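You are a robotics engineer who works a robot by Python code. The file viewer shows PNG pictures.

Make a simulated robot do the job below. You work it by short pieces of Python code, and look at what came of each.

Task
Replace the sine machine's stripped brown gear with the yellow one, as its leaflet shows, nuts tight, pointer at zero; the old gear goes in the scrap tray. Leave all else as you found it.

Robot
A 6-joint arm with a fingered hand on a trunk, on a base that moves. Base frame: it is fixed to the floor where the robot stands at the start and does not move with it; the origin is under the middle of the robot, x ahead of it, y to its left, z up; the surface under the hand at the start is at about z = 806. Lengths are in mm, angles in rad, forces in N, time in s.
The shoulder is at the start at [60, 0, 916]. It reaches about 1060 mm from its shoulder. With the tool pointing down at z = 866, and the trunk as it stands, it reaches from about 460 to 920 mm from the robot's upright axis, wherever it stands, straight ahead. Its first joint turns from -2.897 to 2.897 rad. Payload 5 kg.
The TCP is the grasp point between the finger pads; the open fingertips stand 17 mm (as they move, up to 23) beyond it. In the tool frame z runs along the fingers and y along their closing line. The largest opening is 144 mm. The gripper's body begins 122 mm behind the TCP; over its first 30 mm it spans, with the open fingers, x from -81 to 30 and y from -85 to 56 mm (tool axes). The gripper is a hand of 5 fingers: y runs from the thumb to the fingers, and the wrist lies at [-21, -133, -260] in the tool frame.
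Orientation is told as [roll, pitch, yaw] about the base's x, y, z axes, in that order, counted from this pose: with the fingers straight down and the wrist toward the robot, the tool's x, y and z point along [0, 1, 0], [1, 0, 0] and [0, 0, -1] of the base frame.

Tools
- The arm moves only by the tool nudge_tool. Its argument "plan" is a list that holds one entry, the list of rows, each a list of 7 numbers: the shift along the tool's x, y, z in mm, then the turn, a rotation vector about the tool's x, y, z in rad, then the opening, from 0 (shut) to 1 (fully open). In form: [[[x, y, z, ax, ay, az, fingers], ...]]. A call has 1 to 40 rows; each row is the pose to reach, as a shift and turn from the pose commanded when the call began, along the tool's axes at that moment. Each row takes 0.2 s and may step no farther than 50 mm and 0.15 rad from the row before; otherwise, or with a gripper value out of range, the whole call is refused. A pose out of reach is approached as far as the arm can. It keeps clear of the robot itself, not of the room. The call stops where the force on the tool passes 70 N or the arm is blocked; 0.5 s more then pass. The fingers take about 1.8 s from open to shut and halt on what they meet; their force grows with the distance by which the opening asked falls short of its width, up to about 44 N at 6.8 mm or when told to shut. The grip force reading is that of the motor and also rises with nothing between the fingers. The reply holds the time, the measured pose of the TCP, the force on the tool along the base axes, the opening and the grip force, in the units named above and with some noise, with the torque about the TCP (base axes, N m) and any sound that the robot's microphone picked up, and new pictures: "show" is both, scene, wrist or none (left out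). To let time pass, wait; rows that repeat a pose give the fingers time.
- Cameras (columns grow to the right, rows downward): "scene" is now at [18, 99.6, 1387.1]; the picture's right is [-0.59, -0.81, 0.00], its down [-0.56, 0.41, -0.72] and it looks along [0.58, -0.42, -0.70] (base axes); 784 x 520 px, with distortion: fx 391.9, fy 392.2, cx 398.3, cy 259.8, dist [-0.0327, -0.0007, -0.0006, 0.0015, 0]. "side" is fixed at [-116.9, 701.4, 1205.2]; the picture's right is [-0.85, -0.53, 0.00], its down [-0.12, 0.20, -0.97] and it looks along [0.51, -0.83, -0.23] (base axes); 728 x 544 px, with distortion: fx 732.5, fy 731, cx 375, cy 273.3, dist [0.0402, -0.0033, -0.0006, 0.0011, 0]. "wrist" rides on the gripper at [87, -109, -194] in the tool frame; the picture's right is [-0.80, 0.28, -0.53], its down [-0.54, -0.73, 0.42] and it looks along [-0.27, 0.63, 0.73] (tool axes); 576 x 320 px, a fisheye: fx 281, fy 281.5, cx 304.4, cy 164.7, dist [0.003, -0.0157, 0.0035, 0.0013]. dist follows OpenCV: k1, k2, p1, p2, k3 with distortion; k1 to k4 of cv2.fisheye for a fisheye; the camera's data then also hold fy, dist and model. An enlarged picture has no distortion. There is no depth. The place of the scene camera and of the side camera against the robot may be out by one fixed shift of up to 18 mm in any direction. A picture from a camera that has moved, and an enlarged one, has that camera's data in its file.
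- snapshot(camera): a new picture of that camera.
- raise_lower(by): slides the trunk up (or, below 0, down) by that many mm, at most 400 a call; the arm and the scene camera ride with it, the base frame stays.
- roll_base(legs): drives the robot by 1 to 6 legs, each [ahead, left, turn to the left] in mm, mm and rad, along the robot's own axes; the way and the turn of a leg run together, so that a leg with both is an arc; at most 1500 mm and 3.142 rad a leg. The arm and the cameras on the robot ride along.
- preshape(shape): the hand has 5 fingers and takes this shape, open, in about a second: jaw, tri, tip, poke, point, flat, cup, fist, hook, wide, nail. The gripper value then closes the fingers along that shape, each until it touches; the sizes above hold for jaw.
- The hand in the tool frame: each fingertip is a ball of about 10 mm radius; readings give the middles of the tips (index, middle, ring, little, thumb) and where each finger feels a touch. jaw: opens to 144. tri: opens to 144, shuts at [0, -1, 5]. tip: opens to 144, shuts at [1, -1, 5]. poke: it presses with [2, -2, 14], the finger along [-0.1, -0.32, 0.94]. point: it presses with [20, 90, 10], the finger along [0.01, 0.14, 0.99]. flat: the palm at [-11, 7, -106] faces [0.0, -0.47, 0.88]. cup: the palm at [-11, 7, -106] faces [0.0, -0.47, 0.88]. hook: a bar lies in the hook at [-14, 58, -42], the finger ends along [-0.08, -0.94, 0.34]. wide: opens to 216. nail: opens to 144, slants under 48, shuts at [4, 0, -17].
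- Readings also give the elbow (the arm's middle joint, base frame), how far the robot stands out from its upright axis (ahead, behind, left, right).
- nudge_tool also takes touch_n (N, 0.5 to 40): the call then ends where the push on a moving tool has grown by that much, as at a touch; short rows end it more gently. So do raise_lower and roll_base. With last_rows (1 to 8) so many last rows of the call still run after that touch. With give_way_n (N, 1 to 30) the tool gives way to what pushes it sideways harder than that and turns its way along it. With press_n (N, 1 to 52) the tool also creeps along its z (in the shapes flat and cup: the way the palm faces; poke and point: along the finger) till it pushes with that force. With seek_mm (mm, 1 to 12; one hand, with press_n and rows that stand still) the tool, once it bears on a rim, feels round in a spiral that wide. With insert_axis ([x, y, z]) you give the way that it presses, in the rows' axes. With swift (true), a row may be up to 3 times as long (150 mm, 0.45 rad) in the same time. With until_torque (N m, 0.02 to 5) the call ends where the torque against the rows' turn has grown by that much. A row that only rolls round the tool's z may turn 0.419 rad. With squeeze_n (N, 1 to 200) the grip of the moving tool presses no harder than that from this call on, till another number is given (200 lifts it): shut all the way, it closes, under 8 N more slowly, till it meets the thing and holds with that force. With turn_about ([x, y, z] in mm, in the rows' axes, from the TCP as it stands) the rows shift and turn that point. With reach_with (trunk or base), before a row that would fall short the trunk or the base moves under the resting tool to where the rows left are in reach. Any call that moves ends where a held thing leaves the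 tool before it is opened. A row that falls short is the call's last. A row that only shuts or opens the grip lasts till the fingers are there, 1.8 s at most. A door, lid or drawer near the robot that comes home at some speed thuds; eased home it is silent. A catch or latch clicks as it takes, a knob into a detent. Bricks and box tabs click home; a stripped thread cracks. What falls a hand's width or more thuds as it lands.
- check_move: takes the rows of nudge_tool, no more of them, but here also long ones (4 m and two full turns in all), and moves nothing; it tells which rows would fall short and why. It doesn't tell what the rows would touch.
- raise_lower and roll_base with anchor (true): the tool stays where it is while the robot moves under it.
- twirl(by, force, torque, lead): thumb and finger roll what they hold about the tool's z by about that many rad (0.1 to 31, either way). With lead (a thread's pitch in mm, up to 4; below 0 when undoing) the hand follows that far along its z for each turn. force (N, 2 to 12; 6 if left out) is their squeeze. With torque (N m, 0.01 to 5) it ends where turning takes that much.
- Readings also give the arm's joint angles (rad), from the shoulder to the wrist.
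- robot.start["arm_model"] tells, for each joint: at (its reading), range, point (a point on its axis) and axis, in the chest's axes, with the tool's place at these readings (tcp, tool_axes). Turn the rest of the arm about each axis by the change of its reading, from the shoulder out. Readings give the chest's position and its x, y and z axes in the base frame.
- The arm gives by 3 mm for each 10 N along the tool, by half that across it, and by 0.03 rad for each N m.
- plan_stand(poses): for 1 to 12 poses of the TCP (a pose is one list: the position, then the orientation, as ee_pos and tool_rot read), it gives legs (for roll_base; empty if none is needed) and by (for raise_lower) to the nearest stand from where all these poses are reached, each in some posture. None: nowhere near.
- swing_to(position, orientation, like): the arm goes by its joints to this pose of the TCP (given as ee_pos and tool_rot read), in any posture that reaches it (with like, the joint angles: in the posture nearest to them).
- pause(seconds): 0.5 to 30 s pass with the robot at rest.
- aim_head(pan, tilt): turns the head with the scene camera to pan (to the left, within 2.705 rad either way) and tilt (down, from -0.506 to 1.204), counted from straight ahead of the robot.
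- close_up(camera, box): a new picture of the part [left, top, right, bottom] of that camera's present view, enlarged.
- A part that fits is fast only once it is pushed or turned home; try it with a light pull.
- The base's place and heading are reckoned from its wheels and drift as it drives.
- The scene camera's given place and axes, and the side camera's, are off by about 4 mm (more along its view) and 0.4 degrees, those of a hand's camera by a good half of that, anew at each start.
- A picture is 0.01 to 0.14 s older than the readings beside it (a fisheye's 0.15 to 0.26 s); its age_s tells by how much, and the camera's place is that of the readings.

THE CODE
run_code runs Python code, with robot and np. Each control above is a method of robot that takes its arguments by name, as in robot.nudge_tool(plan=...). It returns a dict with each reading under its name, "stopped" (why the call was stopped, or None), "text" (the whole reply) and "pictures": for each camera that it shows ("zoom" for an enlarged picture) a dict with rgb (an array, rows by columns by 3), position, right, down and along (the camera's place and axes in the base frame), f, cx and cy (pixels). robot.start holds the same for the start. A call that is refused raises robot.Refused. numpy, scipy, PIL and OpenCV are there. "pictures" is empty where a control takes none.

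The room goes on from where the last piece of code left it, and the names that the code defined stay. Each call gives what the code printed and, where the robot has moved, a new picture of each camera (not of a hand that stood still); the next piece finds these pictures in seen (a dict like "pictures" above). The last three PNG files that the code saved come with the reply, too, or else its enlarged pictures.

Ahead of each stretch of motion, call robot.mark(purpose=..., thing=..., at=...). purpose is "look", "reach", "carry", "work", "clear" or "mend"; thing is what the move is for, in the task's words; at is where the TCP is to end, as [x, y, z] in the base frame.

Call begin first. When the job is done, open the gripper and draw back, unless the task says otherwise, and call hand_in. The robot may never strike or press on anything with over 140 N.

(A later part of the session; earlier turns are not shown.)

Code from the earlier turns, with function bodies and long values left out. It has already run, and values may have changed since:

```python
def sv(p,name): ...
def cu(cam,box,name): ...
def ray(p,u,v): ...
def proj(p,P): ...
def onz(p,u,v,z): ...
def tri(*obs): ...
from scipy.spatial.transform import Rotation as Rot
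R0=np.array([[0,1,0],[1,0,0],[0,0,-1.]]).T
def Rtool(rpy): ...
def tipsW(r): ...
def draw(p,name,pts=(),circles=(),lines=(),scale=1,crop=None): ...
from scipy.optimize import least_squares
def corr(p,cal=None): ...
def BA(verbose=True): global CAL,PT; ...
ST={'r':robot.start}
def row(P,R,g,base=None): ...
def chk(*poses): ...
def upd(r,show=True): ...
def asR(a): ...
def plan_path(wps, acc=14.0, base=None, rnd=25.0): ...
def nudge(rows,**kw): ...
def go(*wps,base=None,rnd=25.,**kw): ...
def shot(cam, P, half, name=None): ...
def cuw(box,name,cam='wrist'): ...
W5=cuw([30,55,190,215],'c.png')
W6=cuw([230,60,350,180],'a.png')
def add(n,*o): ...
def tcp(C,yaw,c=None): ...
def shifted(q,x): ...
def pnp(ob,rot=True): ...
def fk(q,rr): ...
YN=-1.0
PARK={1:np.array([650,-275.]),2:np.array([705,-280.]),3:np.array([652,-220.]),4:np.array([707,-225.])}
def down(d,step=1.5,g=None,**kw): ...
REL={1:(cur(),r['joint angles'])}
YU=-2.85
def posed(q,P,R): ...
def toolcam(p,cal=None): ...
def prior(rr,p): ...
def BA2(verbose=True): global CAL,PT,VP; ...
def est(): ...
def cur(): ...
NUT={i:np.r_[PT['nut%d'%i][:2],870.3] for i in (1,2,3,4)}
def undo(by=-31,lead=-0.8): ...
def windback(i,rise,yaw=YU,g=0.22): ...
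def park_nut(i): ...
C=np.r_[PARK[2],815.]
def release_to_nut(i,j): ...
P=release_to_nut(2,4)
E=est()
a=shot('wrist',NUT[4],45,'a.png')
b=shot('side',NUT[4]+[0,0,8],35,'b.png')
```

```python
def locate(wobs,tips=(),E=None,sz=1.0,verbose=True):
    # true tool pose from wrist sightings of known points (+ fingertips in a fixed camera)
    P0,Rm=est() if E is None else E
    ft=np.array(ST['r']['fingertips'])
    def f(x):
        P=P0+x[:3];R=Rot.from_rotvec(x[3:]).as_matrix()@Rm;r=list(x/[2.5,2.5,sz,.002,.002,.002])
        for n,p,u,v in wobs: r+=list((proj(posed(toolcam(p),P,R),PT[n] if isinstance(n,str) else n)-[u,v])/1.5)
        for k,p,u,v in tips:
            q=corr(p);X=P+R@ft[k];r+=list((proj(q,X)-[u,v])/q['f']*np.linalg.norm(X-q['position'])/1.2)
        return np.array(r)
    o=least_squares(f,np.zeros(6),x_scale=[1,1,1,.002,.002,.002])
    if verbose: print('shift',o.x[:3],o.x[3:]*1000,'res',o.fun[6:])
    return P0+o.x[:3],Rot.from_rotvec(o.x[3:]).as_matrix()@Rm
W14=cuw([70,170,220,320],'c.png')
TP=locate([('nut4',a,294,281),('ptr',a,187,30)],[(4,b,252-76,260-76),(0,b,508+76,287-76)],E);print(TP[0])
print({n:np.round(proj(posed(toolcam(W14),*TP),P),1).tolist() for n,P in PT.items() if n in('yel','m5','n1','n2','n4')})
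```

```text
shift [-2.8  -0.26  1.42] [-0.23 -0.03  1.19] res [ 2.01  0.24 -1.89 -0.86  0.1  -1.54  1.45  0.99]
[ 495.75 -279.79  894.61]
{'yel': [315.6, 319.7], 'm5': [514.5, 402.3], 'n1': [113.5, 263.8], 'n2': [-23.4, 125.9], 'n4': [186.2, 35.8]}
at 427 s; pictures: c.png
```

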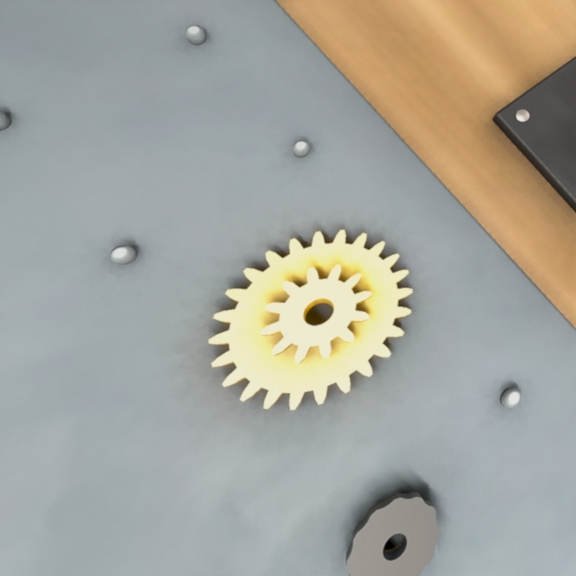

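```python
wo=[('nut4',a,294,281),('ptr',a,187,30),('yel',W14,319,312),('m5',W14,511,398),('n1',W14,120,254),('n4',W14,194,34)]
TP=locate(wo,[(4,b,252-76,260-76),(0,b,508+76,287-76)],E,sz=3);print(TP[0])
r=ST['r'];print(r['ee_pos'],fk(r['joint angles'],r)[0],r['joint angles'],r['chest position'],r['robot x, y, heading'])
r=upd(robot.pause(seconds=0.5))
a=shot('wrist',NUT[4],45,'a.png');W14=cuw([70,170,220,320],'c.png');E=est();print(E[0])
```

```text
shift [-1.73 -0.28  3.21] [ 0.8  -0.99  7.55] res [ 0.94 -1.16 -1.17 -1.16 -0.31  1.54  2.18  0.06  0.06  2.37 -0.83 -0.53 -0.69 -3.1   0.73 -0.59]
[ 496.81 -279.81  896.4 ]
[498.4, -280.2, 892.2] [ 498.81 -279.58  893.59] [0.377, 0.466, 0.0, 1.347, -1.262, 2.339, 1.607] [2.3, -0.1, 915.8] [3.3, -1.7, -0.0]
t 427.9 pos [498.5, -280.0, 892.7] rot [-0.002, 0.0, -2.854] F [0.7, 0.1, -0.3] Tq [-0.01, -0.02, 0.02] w 33.5 gf 0.0 stop None
    mean force: [-0.64, 0.18, -0.03]
    fingertips: [[-0.3, 27.5, 6.1], [-11.2, -6.4, -66.8], [-35.3, -10.1, -79.8], [-52.0, -10.9, -88.0], [-0.1, -29.0, 3.6]]
[ 498.64 -279.24  893.77]
at 428 s; pictures: scene, wrist, side, a.png, c.png
```

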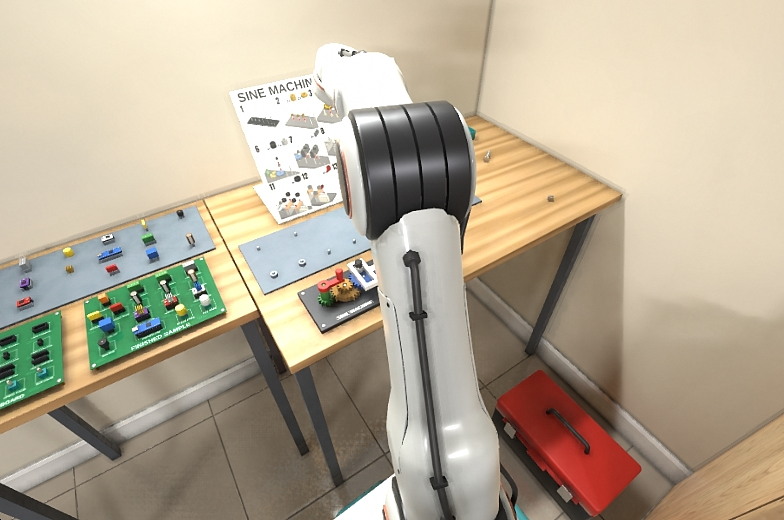

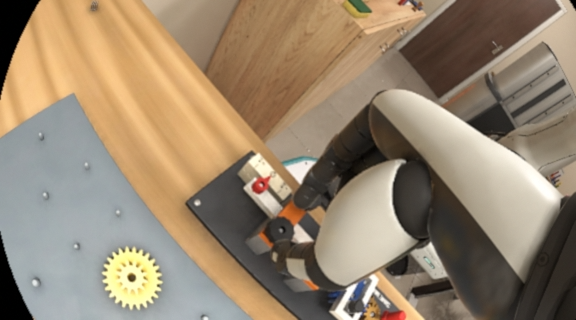

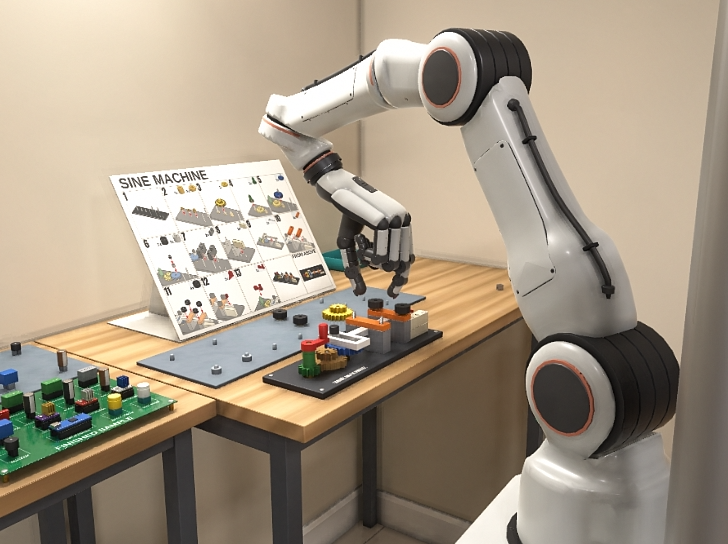

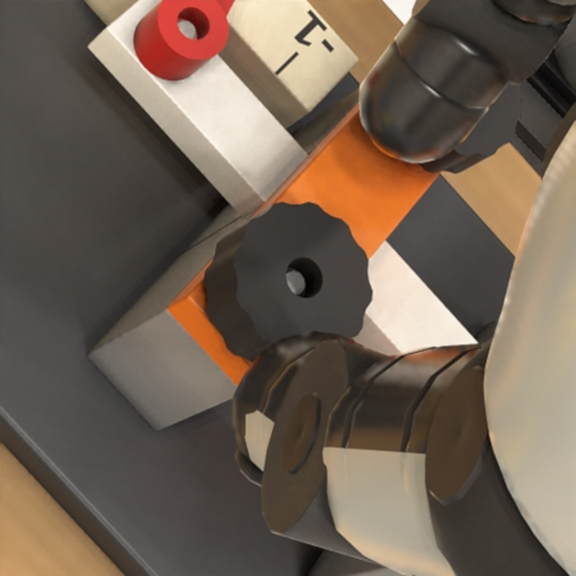

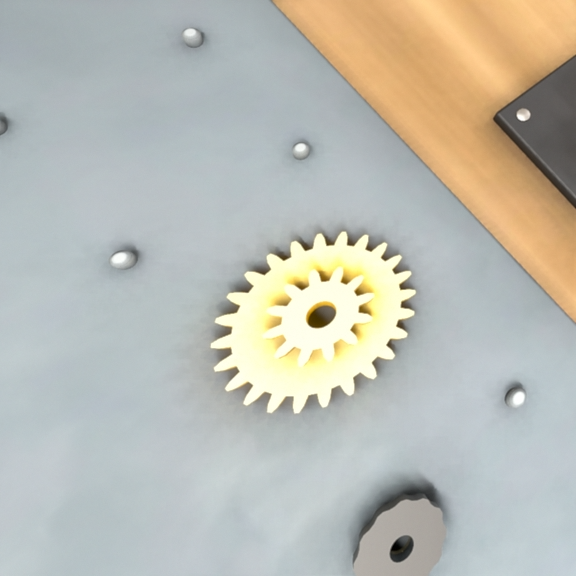

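```python
b=shot('side',NUT[4]+[0,0,8],35,'b.png')
wo=[('nut4',a,304,277),('ptr',a,193,23),('yel',W14,321,315),('m5',W14,516,399),('n1',W14,120,259),('n4',W14,190,36)]
TP=locate(wo,[],E,sz=2);print(TP[0],TP[1]@[0,0,1])
q=corr(b);print(proj(q,TP[0]+np.array(ST['r']['fingertips'])[[4,0]]@TP[1].T))
print(ST['r']['chest position'])
```

```text
shift [-1.36 -0.57  0.84] [-0.92 -0.2  -1.16] res [ 0.75  0.48 -1.18  0.36 -0.48  0.19  0.98 -0.67 -0.23  0.26  0.7  -1.93]
[ 497.28 -279.81  894.61] [-0.  0. -1.]
[[167.07 167.76]
 [587.25 218.83]]
[2.2, -0.1, 915.8]
at 428 s; pictures: b.png
```

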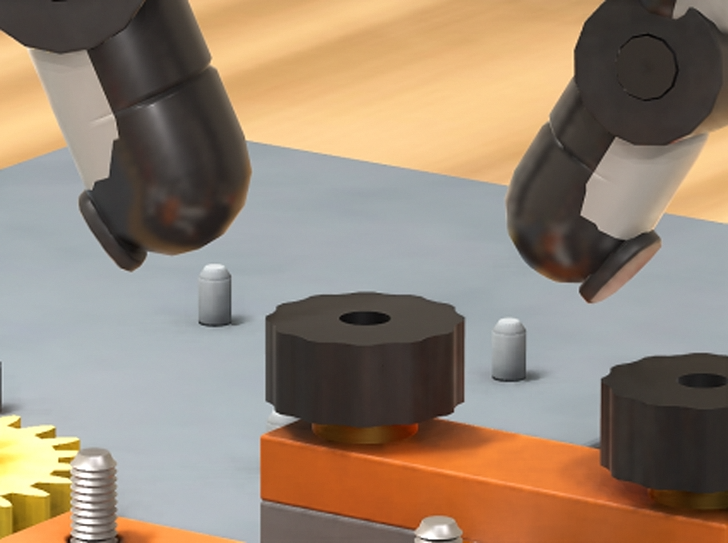

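```python
OFF=TP[0]-E[0]
def cur():
    P,R=est();return P+OFF,R
r=go((P,YU,0.225,10),base=TP);print(cur()[0])
robot.mark(purpose='work',thing='nut 4: unscrew',at=(P+[0,0,8]).tolist())
r=undo()
a=shot('wrist',NUT[4]+[0,0,5],45,'a.png');b=shot('side',NUT[4]+[0,0,5],30,'b.png')
```

```text
t 428.8 pos [501.3, -280.1, 872.9] rot [-0.003, -0.003, -2.848] F [-0.7, 0.1, 1.2] Tq [0.0, 0.01, 0.04] w 33.0 gf 0.0 stop None
    fingertips: [[-0.3, 27.5, 6.1], [-12.4, -4.9, -66.8], [-35.3, -10.1, -79.8], [-52.0, -10.9, -88.0], [0.6, -28.2, 3.8]]
    touch: [[1.1, 28.9, 18.2], -, -, -, -]
    joints allow a turn about the tool's z of: [1.571, -2.094]
[ 499.79 -279.92  873.93]
t 499.3 pos [501.4, -279.3, 875.3] rot [-0.018, 0.012, -1.1] F [0.2, 0.1, 0.5] Tq [0.03, 0.0, -0.01] w 25.5 gf 0.1 stop None
    mean force: [0.28, -0.09, -0.26]
    fingertips: [[0.9, 23.1, 6.7], [-12.0, -2.4, -83.5], [-34.9, -7.6, -92.8], [-53.2, -7.2, -100.0], [-0.2, -22.5, 3.3]]
    fingers rolled: -10.123
    strokes: 7
est [ 501.08 -279.59  875.36]
at 499 s; pictures: scene, wrist, side, a.png, b.png
```

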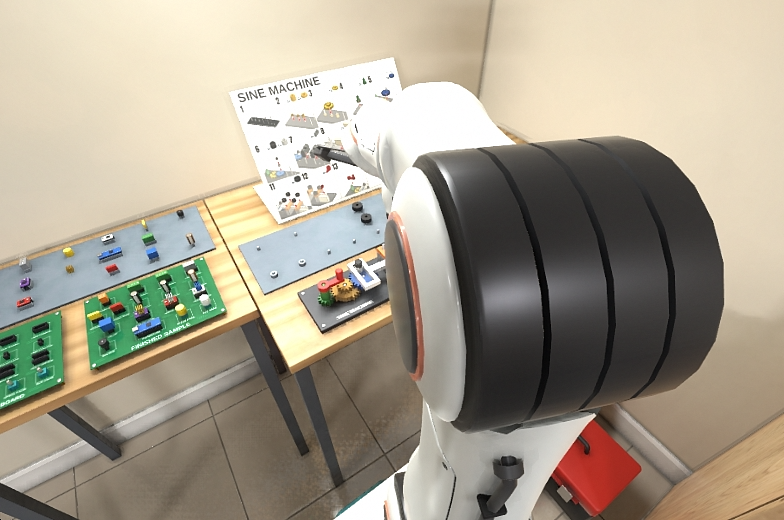

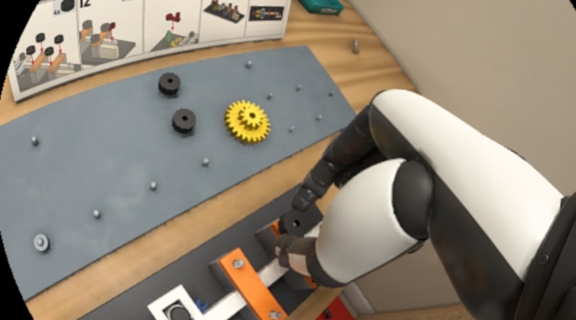

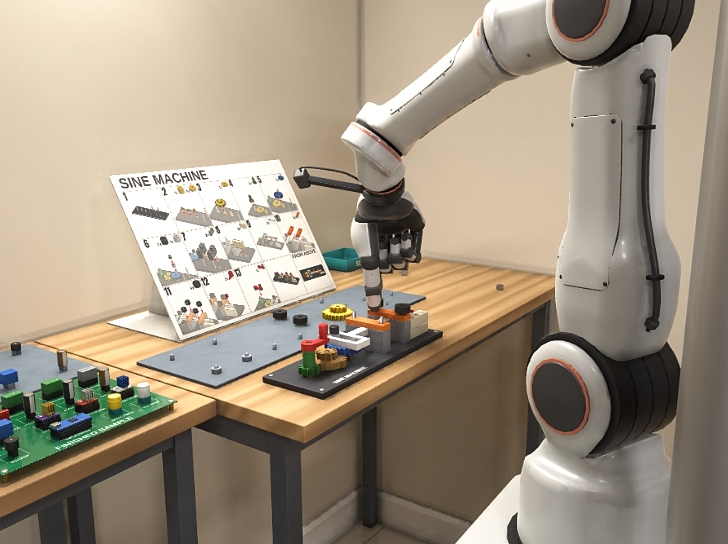

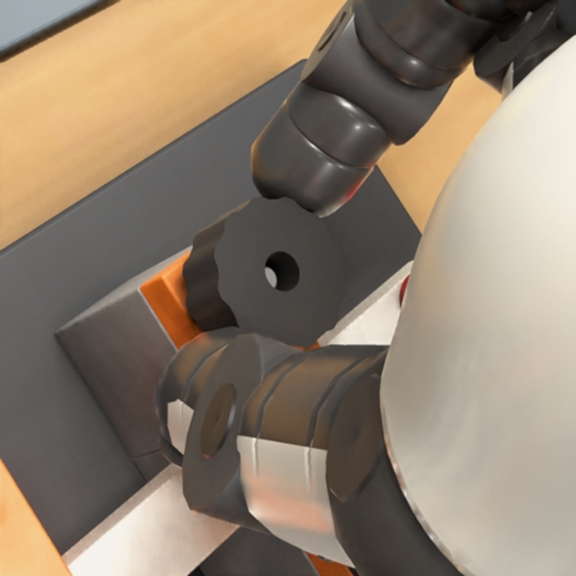

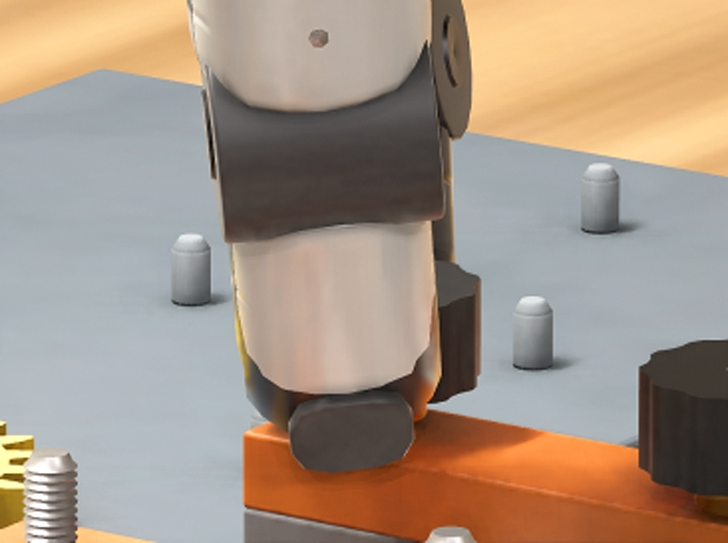

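```python
def undo_more(i,rise):
    for k in range(3):
        windback(i,rise)
        r=undo();rise+=-r['fingers rolled']/6.283
        if r['stopped']: break
    return r,rise
r,rise=undo_more(4,1.6);print(rise)
a=shot('wrist',NUT[4]+[0,0,5],45,'a.png');b=shot('side',NUT[4]+[0,0,5],30,'b.png')
```

```text
t 502.5 pos [500.7, -278.2, 874.7] rot [0.002, -0.001, -2.857] F [-0.4, -0.3, -0.1] Tq [0.02, 0.01, -0.01] w 32.0 gf 0.2 stop None
    fingertips: [[0.4, 27.2, 6.3], [-12.6, -6.2, -66.3], [-35.3, -10.5, -79.1], [-52.1, -12.4, -87.9], [0.4, -26.7, 4.2]]
    joints allow a turn about the tool's z of: [1.571, -2.094]
t 573.9 pos [500.1, -280.1, 876.6] rot [-0.016, -0.003, -1.082] F [-1.1, 0.9, -0.9] Tq [-0.01, 0.0, 0.0] w 28.6 gf 0.0 stop None
    mean force: [0.28, -0.09, -0.07]
    fingertips: [[-0.5, 26.1, 6.4], [-11.9, -6.0, -68.1], [-35.3, -10.5, -79.1], [-52.4, -10.7, -87.8], [0.2, -26.4, 3.1]]
    fingers rolled: -10.123
    strokes: 7
est [ 501.32 -280.26  876.11]
t 577.1 pos [500.9, -279.9, 874.7] rot [-0.003, 0.001, -2.853] F [0.4, -1.1, 0.4] Tq [0.04, -0.02, -0.02] w 32.8 gf 0.1 stop None
    fingertips: [[-0.1, 25.6, 4.9], [-11.3, -4.8, -67.4], [-35.3, -10.5, -79.1], [-52.4, -10.7, -87.8], [0.5, -27.5, 3.9]]
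    joints allow a turn about the tool's z of: [1.571, -2.094]
t 622.2 pos [499.8, -280.6, 883.7] rot [-0.016, 0.003, -1.102] F [0.5, 0.2, 1.1] Tq [-0.02, 0.05, -0.02] w 17.9 gf 10.3 stop it has come off its thread and is still held
    fingertips: [[1.2, 18.5, 5.4], [-11.9, -3.9, -83.5], [-36.7, -6.6, -93.3], [-52.4, -8.1, -101.0], [0.1, -22.7, 3.9]]
    touch: [[1.3, 12.2, 5.7], -, -, -, [0.0, -13.0, 3.7]]
    fingers rolled: -6.981
    strokes: 5
    stopped: it has come off its thread and is still held
est [ 500.37 -280.8   884.8 ]
4.322266433232532
at 622 s; pictures: scene, wrist, side, a.png, b.png
```

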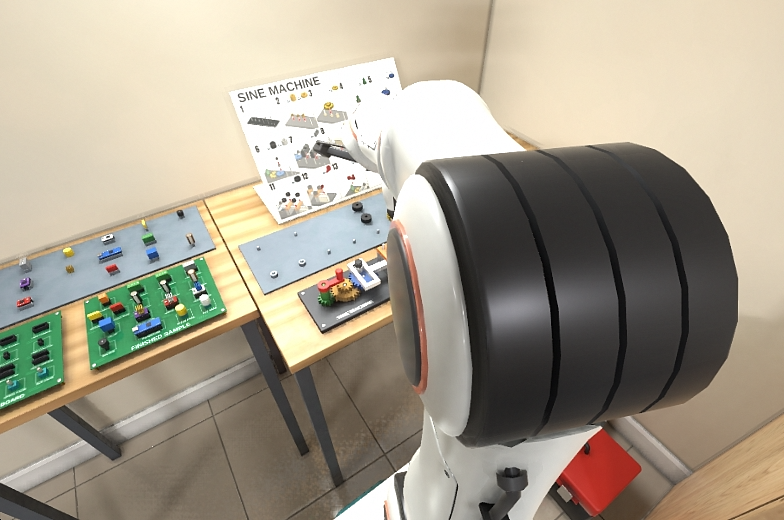

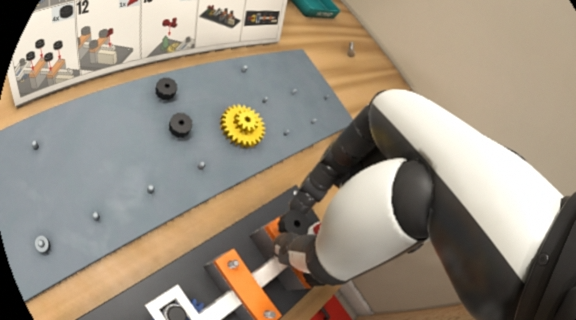

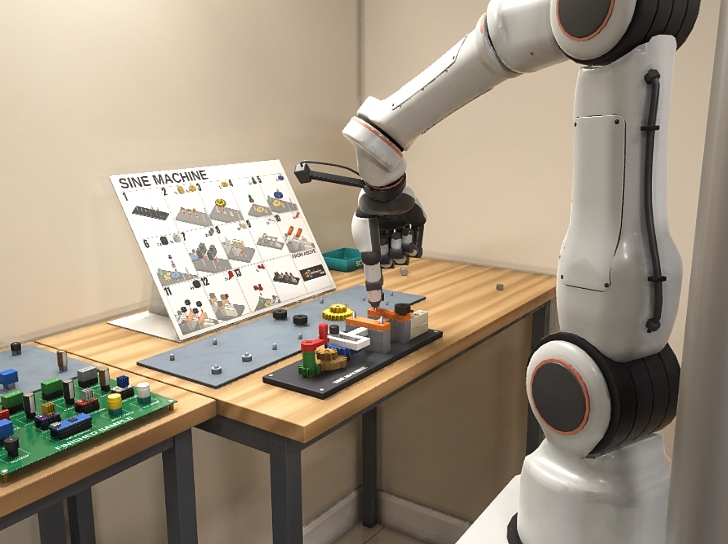

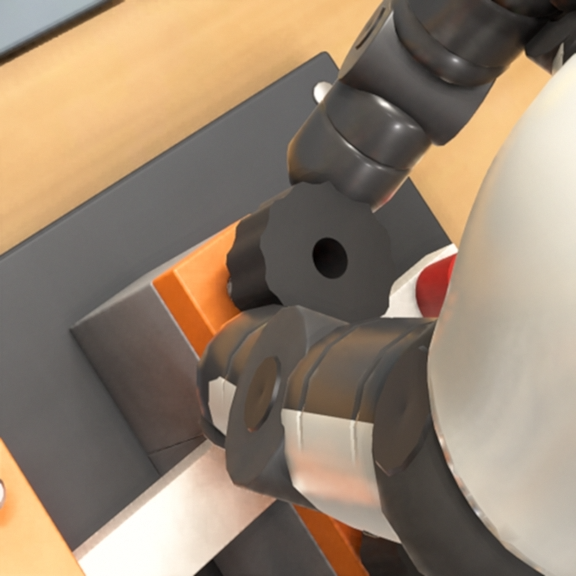

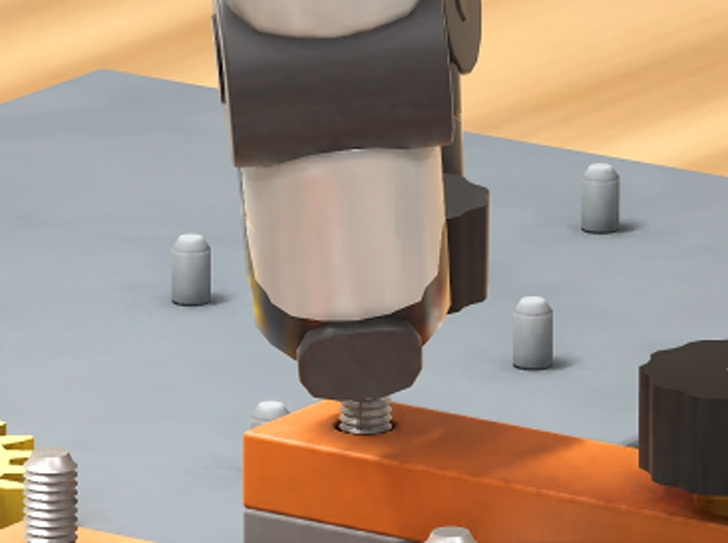

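```python
PARK[4]=np.array([705,-222.]);PARK[3]=np.array([652,-218.])
r=park_nut(4)
P=release_to_nut(4,3)
r=upd(robot.pause(seconds=0.5));E=est();print(E[0],P)
a=shot('wrist',NUT[3],50,'a.png');b=shot('side',NUT[3]+[0,0,8],35,'b.png')
print(proj(posed(toolcam(a),E[0]+OFF,E[1]),[PT['nut3'],PT['ptr']]))
```

```text
t 624.8 pos [708.0, -220.7, 827.3] rot [-0.002, 0.006, -1.0] F [-0.5, -0.6, 0.0] Tq [-0.02, 0.03, 0.01] w 19.6 gf 10.5 stop None
    fingertips: [[1.2, 18.5, 5.4], [-11.9, -3.9, -83.5], [-36.7, -6.6, -93.3], [-52.4, -8.1, -101.0], [0.3, -22.4, 3.3]]
    touch: [[0.8, 11.9, 6.4], -, -, -, [-0.3, -13.0, 4.0]]
    joints allow a turn about the tool's z of: [1.396, -0.524]
t 626.1 pos [709.3, -219.6, 824.4] rot [-0.002, 0.004, -1.0] F [0.1, 0.4, 0.9] Tq [0.0, -0.02, 0.01] w 19.3 gf 9.9 stop stopped in row 4: the force on the tool changed by as much as was asked; the commanded pose now lies on the row's line, as far along as the tool got
    fingertips: [[1.2, 18.5, 5.4], [-11.9, -3.9, -83.5], [-36.7, -6.6, -93.3], [-52.4, -8.1, -101.0], [0.3, -22.4, 3.3]]
    touch: [[0.3, 11.5, 7.0], -, -, -, [0.4, -13.5, 3.6]]
    joints allow a turn about the tool's z of: [1.396, -0.524]
    stopped in row 4: the force on the tool changed by as much as was asked; the commanded pose now lies on the row's line, as far along as the tool got
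[ 708.55 -220.24  824.53]
t 627.6 pos [708.8, -219.9, 824.5] rot [-0.002, 0.004, -1.0] F [0.3, -0.4, 0.8] Tq [-0.02, 0.03, 0.0] w 35.8 gf 0.1 stop None
    fingertips: [[0.4, 28.3, 5.7], [-12.4, -5.2, -70.4], [-35.4, -10.7, -80.5], [-53.0, -11.4, -89.4], [0.2, -29.2, 3.7]]
    joints allow a turn about the tool's z of: [1.396, -0.524]
t 631.5 pos [447.2, -277.5, 892.0] rot [0.006, 0.002, -2.849] F [0.0, -1.1, -0.9] Tq [0.01, 0.0, 0.02] w 33.7 gf 0.1 stop None
    fingertips: [[1.5, 26.6, 6.0], [-10.7, -5.5, -66.3], [-35.7, -9.8, -78.4], [-50.8, -10.9, -87.9], [0.4, -27.1, 3.8]]
    joints allow a turn about the tool's z of: [1.745, -2.094]
t 632.0 pos [447.1, -277.4, 892.5] rot [0.006, 0.002, -2.847] F [-0.4, 0.5, -0.2] Tq [-0.03, 0.04, 0.0] w 34.1 gf 0.0 stop None
    mean force: [0.44, -0.27, -0.14]
    fingertips: [[1.5, 26.6, 6.0], [-10.7, -5.5, -66.3], [-35.7, -9.8, -78.4], [-50.8, -10.9, -87.9], [-0.2, -27.8, 3.8]]
[ 446.55 -277.47  892.75] [ 447.26 -278.09  873.6 ]
[[297.09 270.53]
 [ 14.53 207.44]]
at 632 s; pictures: scene, wrist, side, a.png, b.png
```

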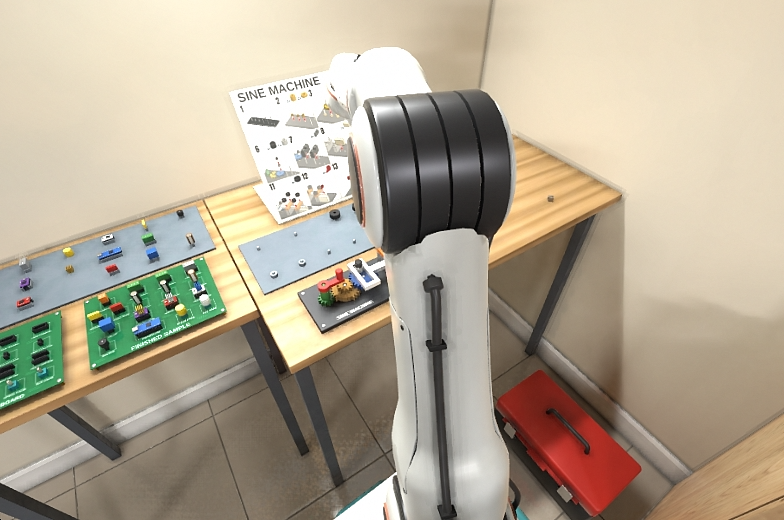

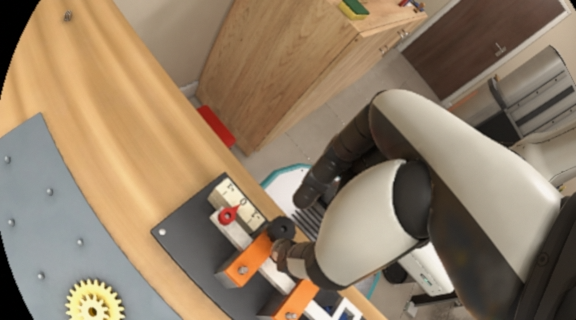

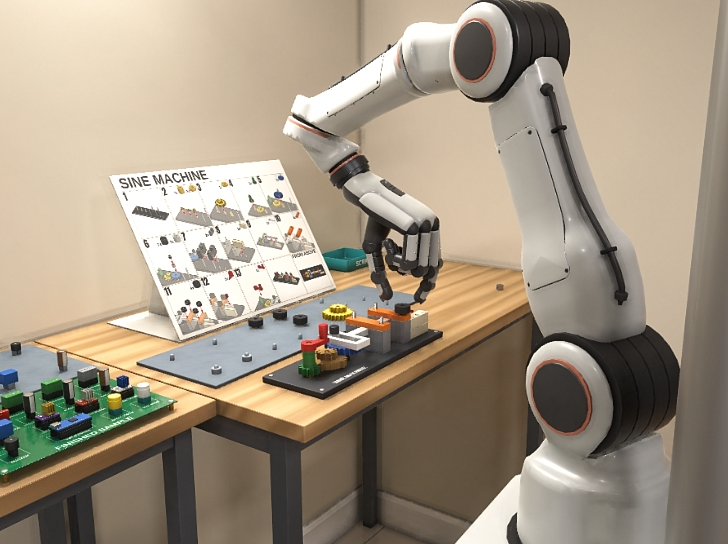

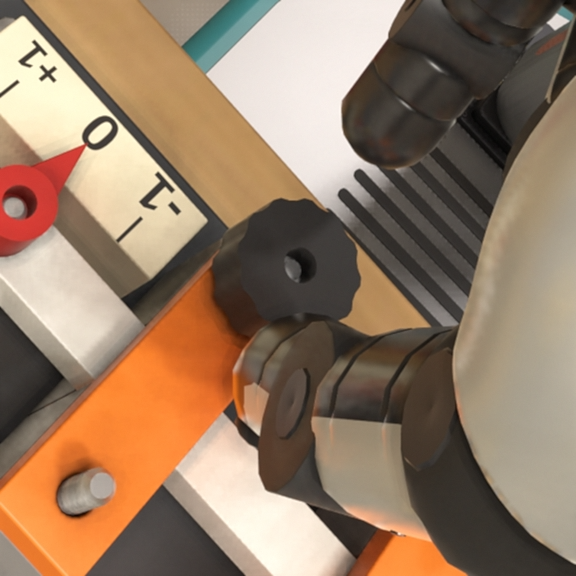

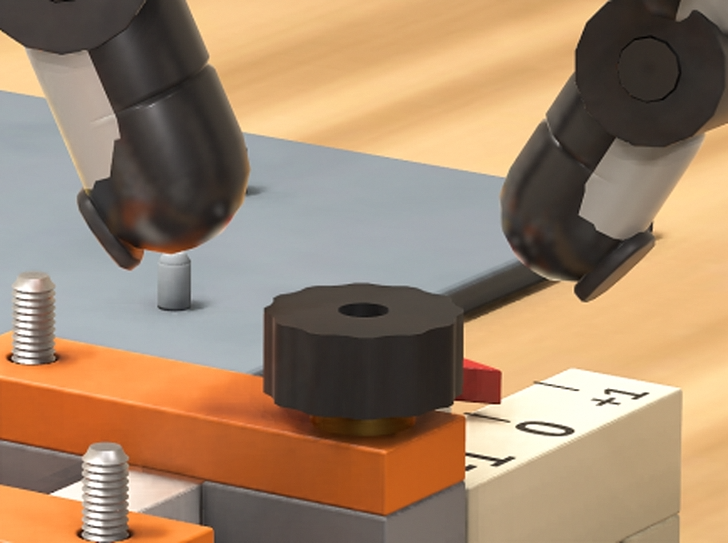

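```python
TP=locate([('nut3',a,301,265),('ptr',a,19,202)],[(4,b,249-80,253-80),(0,b,501+80,280-68)],E);print(TP[0])
OFF=TP[0]-E[0]
print('stud tops',tri((posed(toolcam(a),*TP),102,486),(corr(b),33,275)),onz(corr(b),103,447,868))
r=go((P,YU,0.225,10),base=TP);print(cur()[0])
robot.mark(purpose='work',thing='nut 3: unscrew',at=(P+[0,0,8]).tolist())
r=undo()
if not r['stopped']: r,rise=undo_more(3,-r['fingers rolled']/6.283)
a=shot('wrist',NUT[3]+[0,0,5],45,'a.png');b=shot('side',NUT[3]+[0,0,5],30,'b.png')
```

```text
shift [-0.25 -0.41  0.4 ] [-0.02  0.04 -0.02] res [-0.02  0.09  0.02 -0.03 -0.15 -0.02 -0.14  0.56]
[ 446.3  -277.88  893.14]
stud tops (array([ 500.08, -280.38,  868.89]), array([0.09, 0.09])) [ 452.44 -220.67  868.  ]
t 633.1 pos [448.9, -279.1, 873.5] rot [0.0, -0.001, -2.855] F [0.4, 1.1, 1.2] Tq [0.05, -0.05, 0.04] w 34.4 gf 0.0 stop None
    fingertips: [[1.5, 26.6, 6.0], [-10.7, -5.5, -66.3], [-35.7, -9.8, -78.4], [-50.8, -10.9, -87.9], [-0.2, -27.8, 3.8]]
    touch: [-, -, -, -, [4.9, -32.1, 17.6]]
    joints allow a turn about the tool's z of: [1.745, -2.094]
[ 448.32 -278.77  873.76]
t 702.9 pos [448.1, -278.8, 877.1] rot [-0.012, 0.005, -1.1] F [0.6, 0.1, -1.2] Tq [0.03, -0.04, 0.01] w 28.0 gf 0.0 stop None
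    mean force: [0.06, -0.04, 0.0]
    fingertips: [[-0.7, 26.3, 5.3], [-10.7, -5.5, -66.3], [-34.9, -9.7, -78.6], [-51.5, -11.9, -88.0], [0.3, -26.7, 4.5]]
    fingers rolled: -14.312
    strokes: 6
est [ 448.75 -279.58  877.19]
t 706.2 pos [447.5, -276.8, 875.4] rot [0.006, -0.002, -2.855] F [-0.7, 0.4, 0.5] Tq [0.0, 0.01, 0.0] w 28.0 gf 0.2 stop None
    fingertips: [[-0.7, 26.3, 5.3], [-10.7, -5.5, -66.3], [-34.9, -9.7, -78.6], [-51.5, -11.9, -88.0], [0.3, -26.7, 4.5]]
    joints allow a turn about the tool's z of: [1.745, -2.094]
t 756.9 pos [448.6, -278.4, 885.8] rot [-0.021, -0.008, -1.102] F [-0.3, 0.3, 0.4] Tq [0.01, 0.02, 0.03] w 22.3 gf 9.9 stop it has come off its thread and is still held
    fingertips: [[0.8, 20.9, 5.4], [-12.2, -2.6, -83.1], [-35.1, -6.7, -92.7], [-51.6, -7.7, -100.2], [0.2, -21.0, 3.7]]
    touch: [[1.2, 13.5, 3.8], -, -, -, [0.0, -12.4, 4.0]]
    fingers rolled: -11.17
    strokes: 5
    stopped: it has come off its thread and is still held
est [ 448.4  -278.47  885.52]
at 757 s; pictures: scene, wrist, side, a.png, b.png
```

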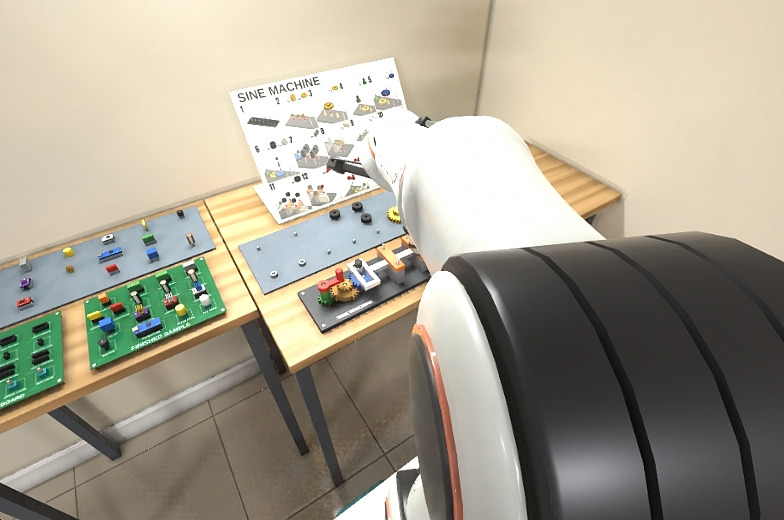

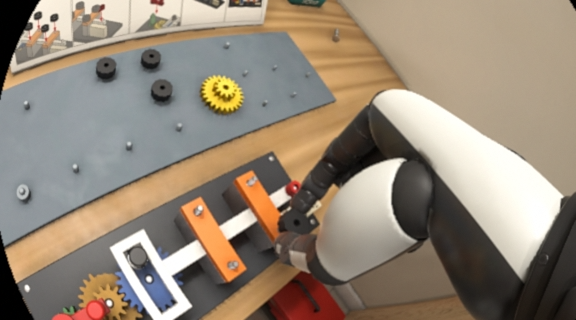

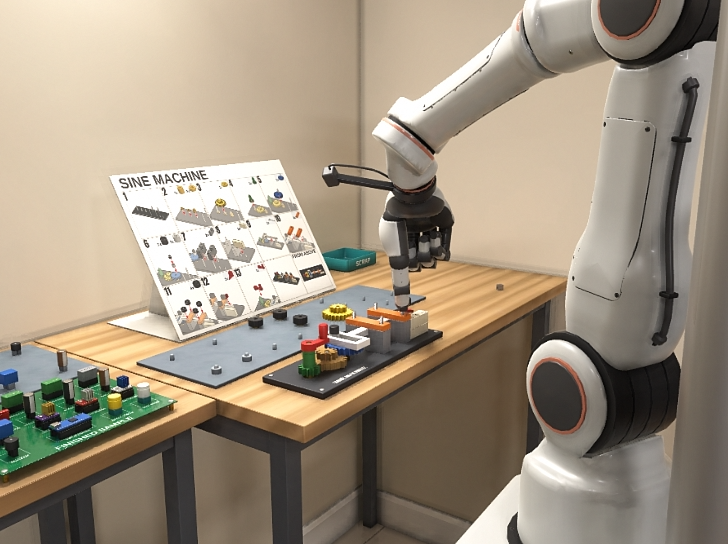

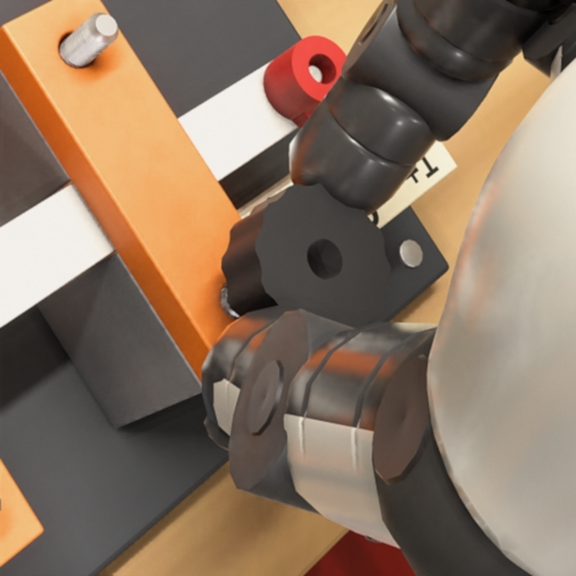

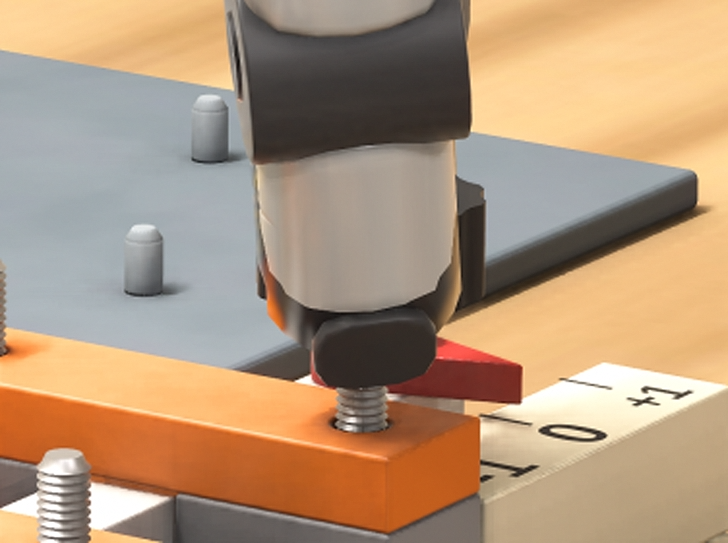

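```python
PARK[3]=np.array([653,-218.])
r=park_nut(3)
p0,Rc=cur();REL[3]=(p0,Rc)
robot.mark(purpose='clear',thing='nut 3',at=(p0+[0,0,30]).tolist())
nudge([row(p0+[0,0,0.5],Rc,0.24)])
TH=np.radians(-2.43);YS=-np.pi/2+TH
STRAP={1:(PT['nut1']+PT['nut2'])/2,2:(PT['nut3']+PT['nut4'])/2}
P=tcp(np.r_[STRAP[2][:2],854.5],YS)
robot.mark(purpose='reach',thing='right strap',at=P.tolist())
go((p0+[0,0,60],-1.1,0.24,30),(P+[0,0,50],YS,0.22,45),(P+[0,0,28],YS,0.21,15))
r=upd(robot.pause(seconds=0.5));E=est();print(E[0],P)
a=shot('wrist',np.r_[STRAP[2][:2],857],60,'a.png');b=shot('side',np.r_[STRAP[2][:2],865],40,'b.png')
for i in (1,2,3,4): PT['stud%d'%i]=np.r_[PT['nut%d'%i][:2],868.9]
print(proj(posed(toolcam(a),E[0]+OFF,E[1]),[PT['stud3'],PT['stud4'],PT['ptr']]))
c=shot('wrist',[675,-260,820],85,'c.png')
```

```text
t 758.0 pos [453.9, -276.8, 912.7] rot [-0.017, -0.012, -1.105] F [1.1, -0.1, -0.5] Tq [-0.05, -0.04, -0.05] w 10.9 gf 0.0 stop stopped in row 4: the held thing left the tool; the commanded pose is now the measured one
    fingertips: [[1.3, 14.9, 5.4], [-13.6, -4.6, -67.7], [-34.8, -10.2, -79.4], [-52.5, -11.0, -87.5], [-0.1, -13.8, 4.4]]
    joints allow a turn about the tool's z of: [3.491, -0.349]
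    stopped in row 4: the held thing left the tool; the commanded pose is now the measured one
t 760.1 pos [453.4, -277.2, 902.8] rot [-0.018, -0.012, -1.106] F [-0.2, -1.2, -0.2] Tq [0.0, 0.0, 0.02] w 0.0 gf 10.1 stop None
    fingertips: [[2.4, 9.1, 6.3], [-12.4, -3.0, -84.4], [-36.5, -5.7, -93.3], [-52.6, -7.7, -99.7], [0.4, -7.7, 2.7]]
    joints allow a turn about the tool's z of: [3.491, -0.349]
[ 454.22 -276.91  902.82]
t 761.6 pos [453.5, -277.2, 902.9] rot [-0.018, -0.012, -1.106] F [0.3, -0.6, -0.1] Tq [-0.02, 0.0, -0.03] w 33.9 gf 0.0 stop None
    fingertips: [[0.4, 27.9, 6.3], [-13.4, -4.7, -66.8], [-35.3, -9.6, -78.6], [-51.2, -11.5, -86.9], [-0.7, -27.8, 4.1]]
    joints allow a turn about the tool's z of: [3.491, -0.349]
t 764.1 pos [474.1, -281.8, 886.2] rot [0.001, 0.0, -1.611] F [-0.1, -0.5, 0.3] Tq [0.04, -0.01, 0.02] w 30.7 gf 0.0 stop None
    fingertips: [[0.7, 26.3, 6.1], [-12.0, -6.1, -67.1], [-35.3, -9.6, -78.6], [-51.2, -11.5, -86.9], [-1.0, -26.7, 3.7]]
    joints allow a turn about the tool's z of: [2.967, -0.873]
t 764.7 pos [472.8, -281.1, 886.7] rot [0.001, 0.0, -1.611] F [0.6, -0.5, 0.2] Tq [-0.02, -0.02, 0.01] w 30.7 gf 0.0 stop None
    mean force: [-0.18, -0.02, -0.02]
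    fingertips: [[0.7, 26.3, 6.1], [-12.0, -6.1, -67.1], [-35.3, -9.6, -78.6], [-51.2, -11.5, -86.9], [-1.0, -26.7, 3.7]]
[ 473.26 -280.87  887.04] [ 473.57 -280.03  859.4 ]
[[415.4  301.47]
 [221.72 187.92]
 [359.42 105.6 ]]
at 765 s; pictures: scene, wrist, side, a.png, b.png, c.png
```

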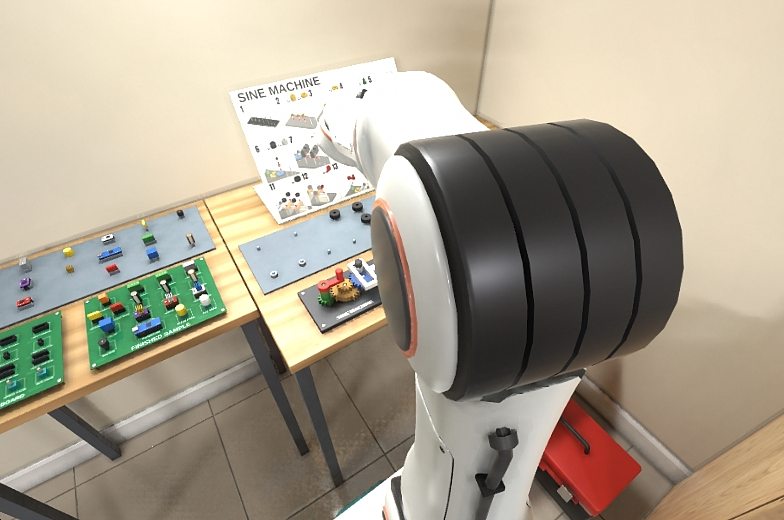

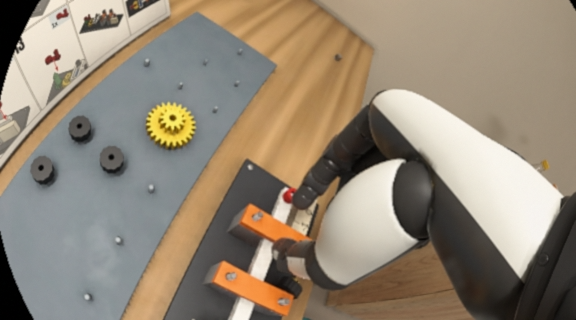

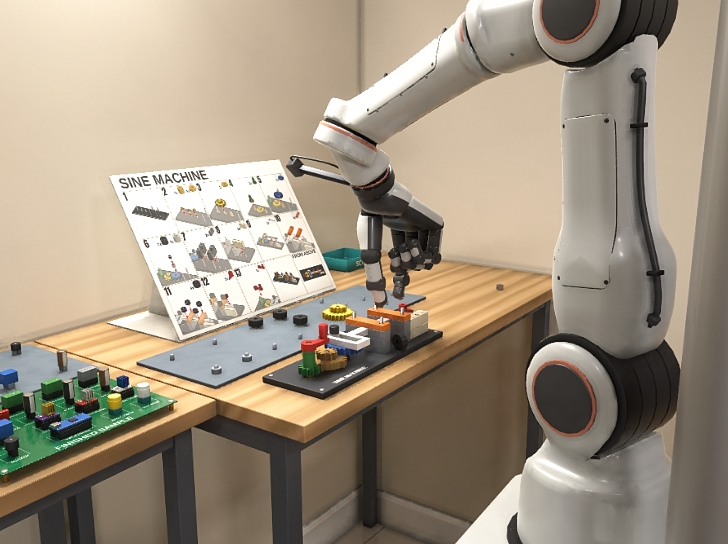

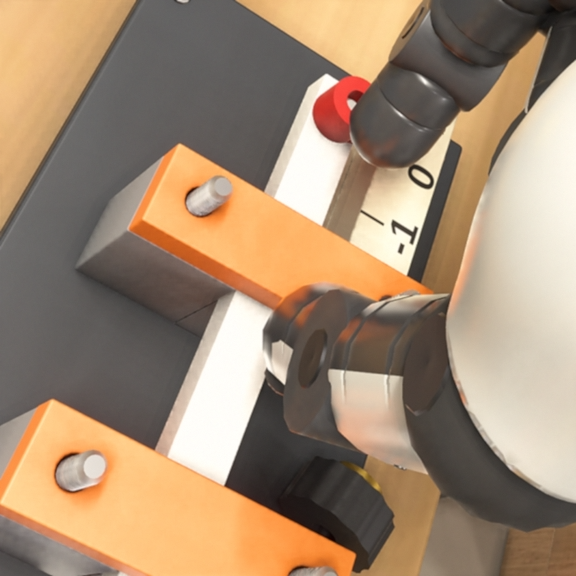

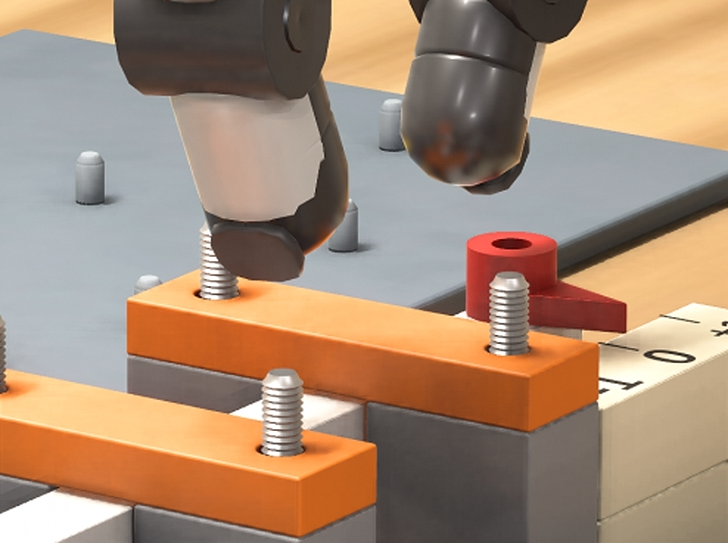

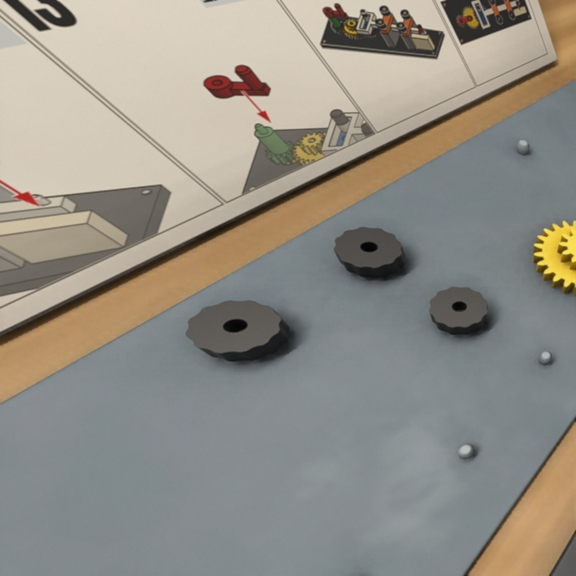

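```python
A6=a;B6=b;C6=c;E6=E
TP=locate([('stud4',a,221,186),('stud2',a,94,466)],[],E);print(TP[0]);TP6=TP
b=shot('side',[440,-245,828],35,'b.png')
a=shot('wrist',[445,-245,828],40,'a.png')
c=shot('scene',[440,-245,828],60,'c.png')
```

```text
shift [-0.39 -0.14  0.15] [-0.16 -0.   -0.5 ] res [ 0.72  0.16 -0.57 -0.15]
[ 472.87 -281.01  887.19]
at 765 s; pictures: b.png, a.png, c.png
```

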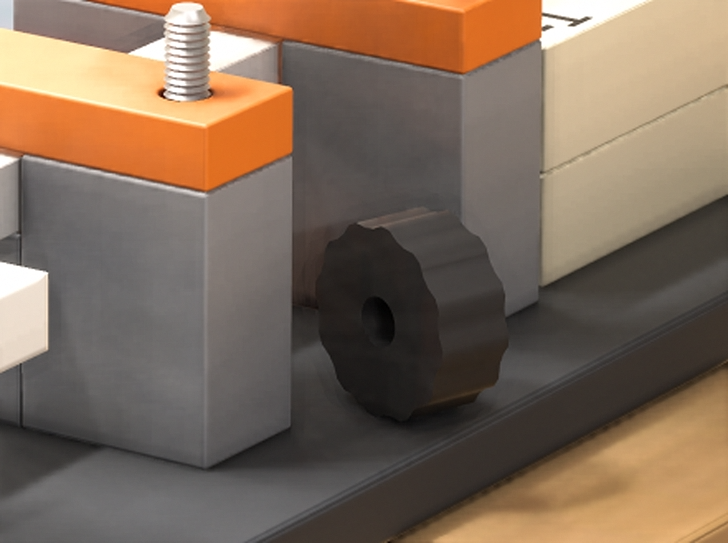

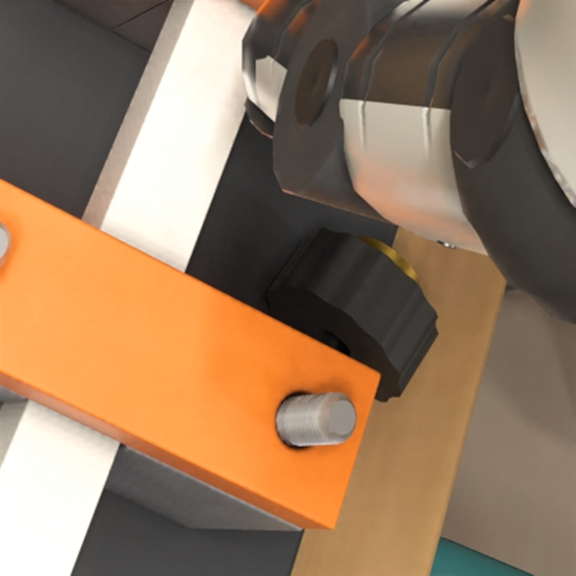

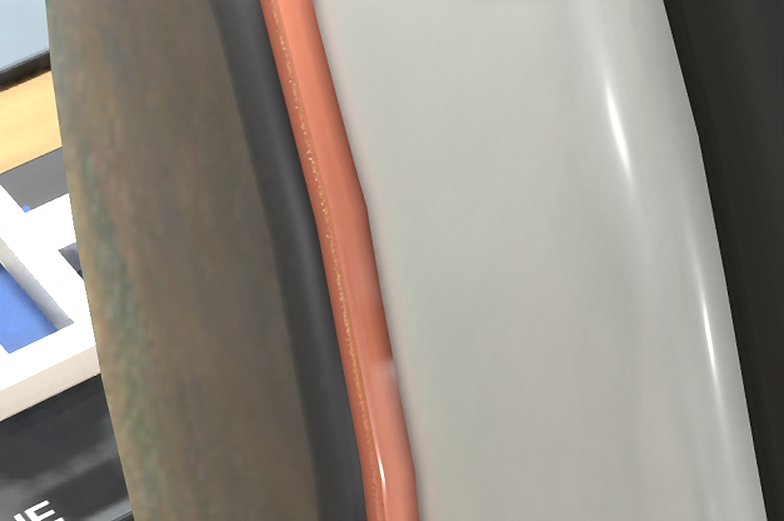

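```python
qa=posed(toolcam(a),*TP);qb=corr(b)
print(onz(qb,378,321,824.2),tri((qb,378,321),(qa,335,349)))
def circ(C,n,r,k=48):
    n=np.array(n,float);n/=np.linalg.norm(n);u=np.cross(n,[0,0,1.]) if abs(n[2])<.9 else np.array([1.,0,0]);u/=np.linalg.norm(u);v=np.cross(n,u);t=np.linspace(0,2*np.pi,k)[:,None]
    return np.array(C)+r*(np.cos(t)*u+np.sin(t)*v)
EX=np.array([np.cos(TH),np.sin(TH),0]);EY=np.array([-np.sin(TH),np.cos(TH),0])
M0=np.r_[STRAP[1][:2],0]
def M(x,y,z): return M0+x*EX+y*EY+[0,0,z]
def box(x0,x1,y0,y1,z): return [M(x0,y0,z),M(x1,y0,z),M(x1,y1,z),M(x0,y1,z),M(x0,y0,z)]
F=onz(qb,378,321,824.2)
for ang,names in ((78,('a.png','b.png')),):
    n=np.array([np.cos(np.radians(ang)),np.sin(np.radians(ang)),0])
    L=[circ(F,n,13),circ(F-11*n,n,13),circ(F-15*n,n,7),circ(F,n,3.2),box(-36,36,-10,10,811.5),box(-36,36,-70,-50,811.5),box(-36,36,-10,10,857.5),[M(-54,50,811.5),M(-54,-100,811.5)]]
    draw(qa,names[0],lines=L,scale=1.3);draw(qb,names[1],lines=L,scale=1.3)
```

```text
[ 434.35 -239.04  824.2 ] (array([ 432.44, -235.75,  825.49]), array([0.01, 0.01]))
at 765 s; pictures: a.png, b.png
```

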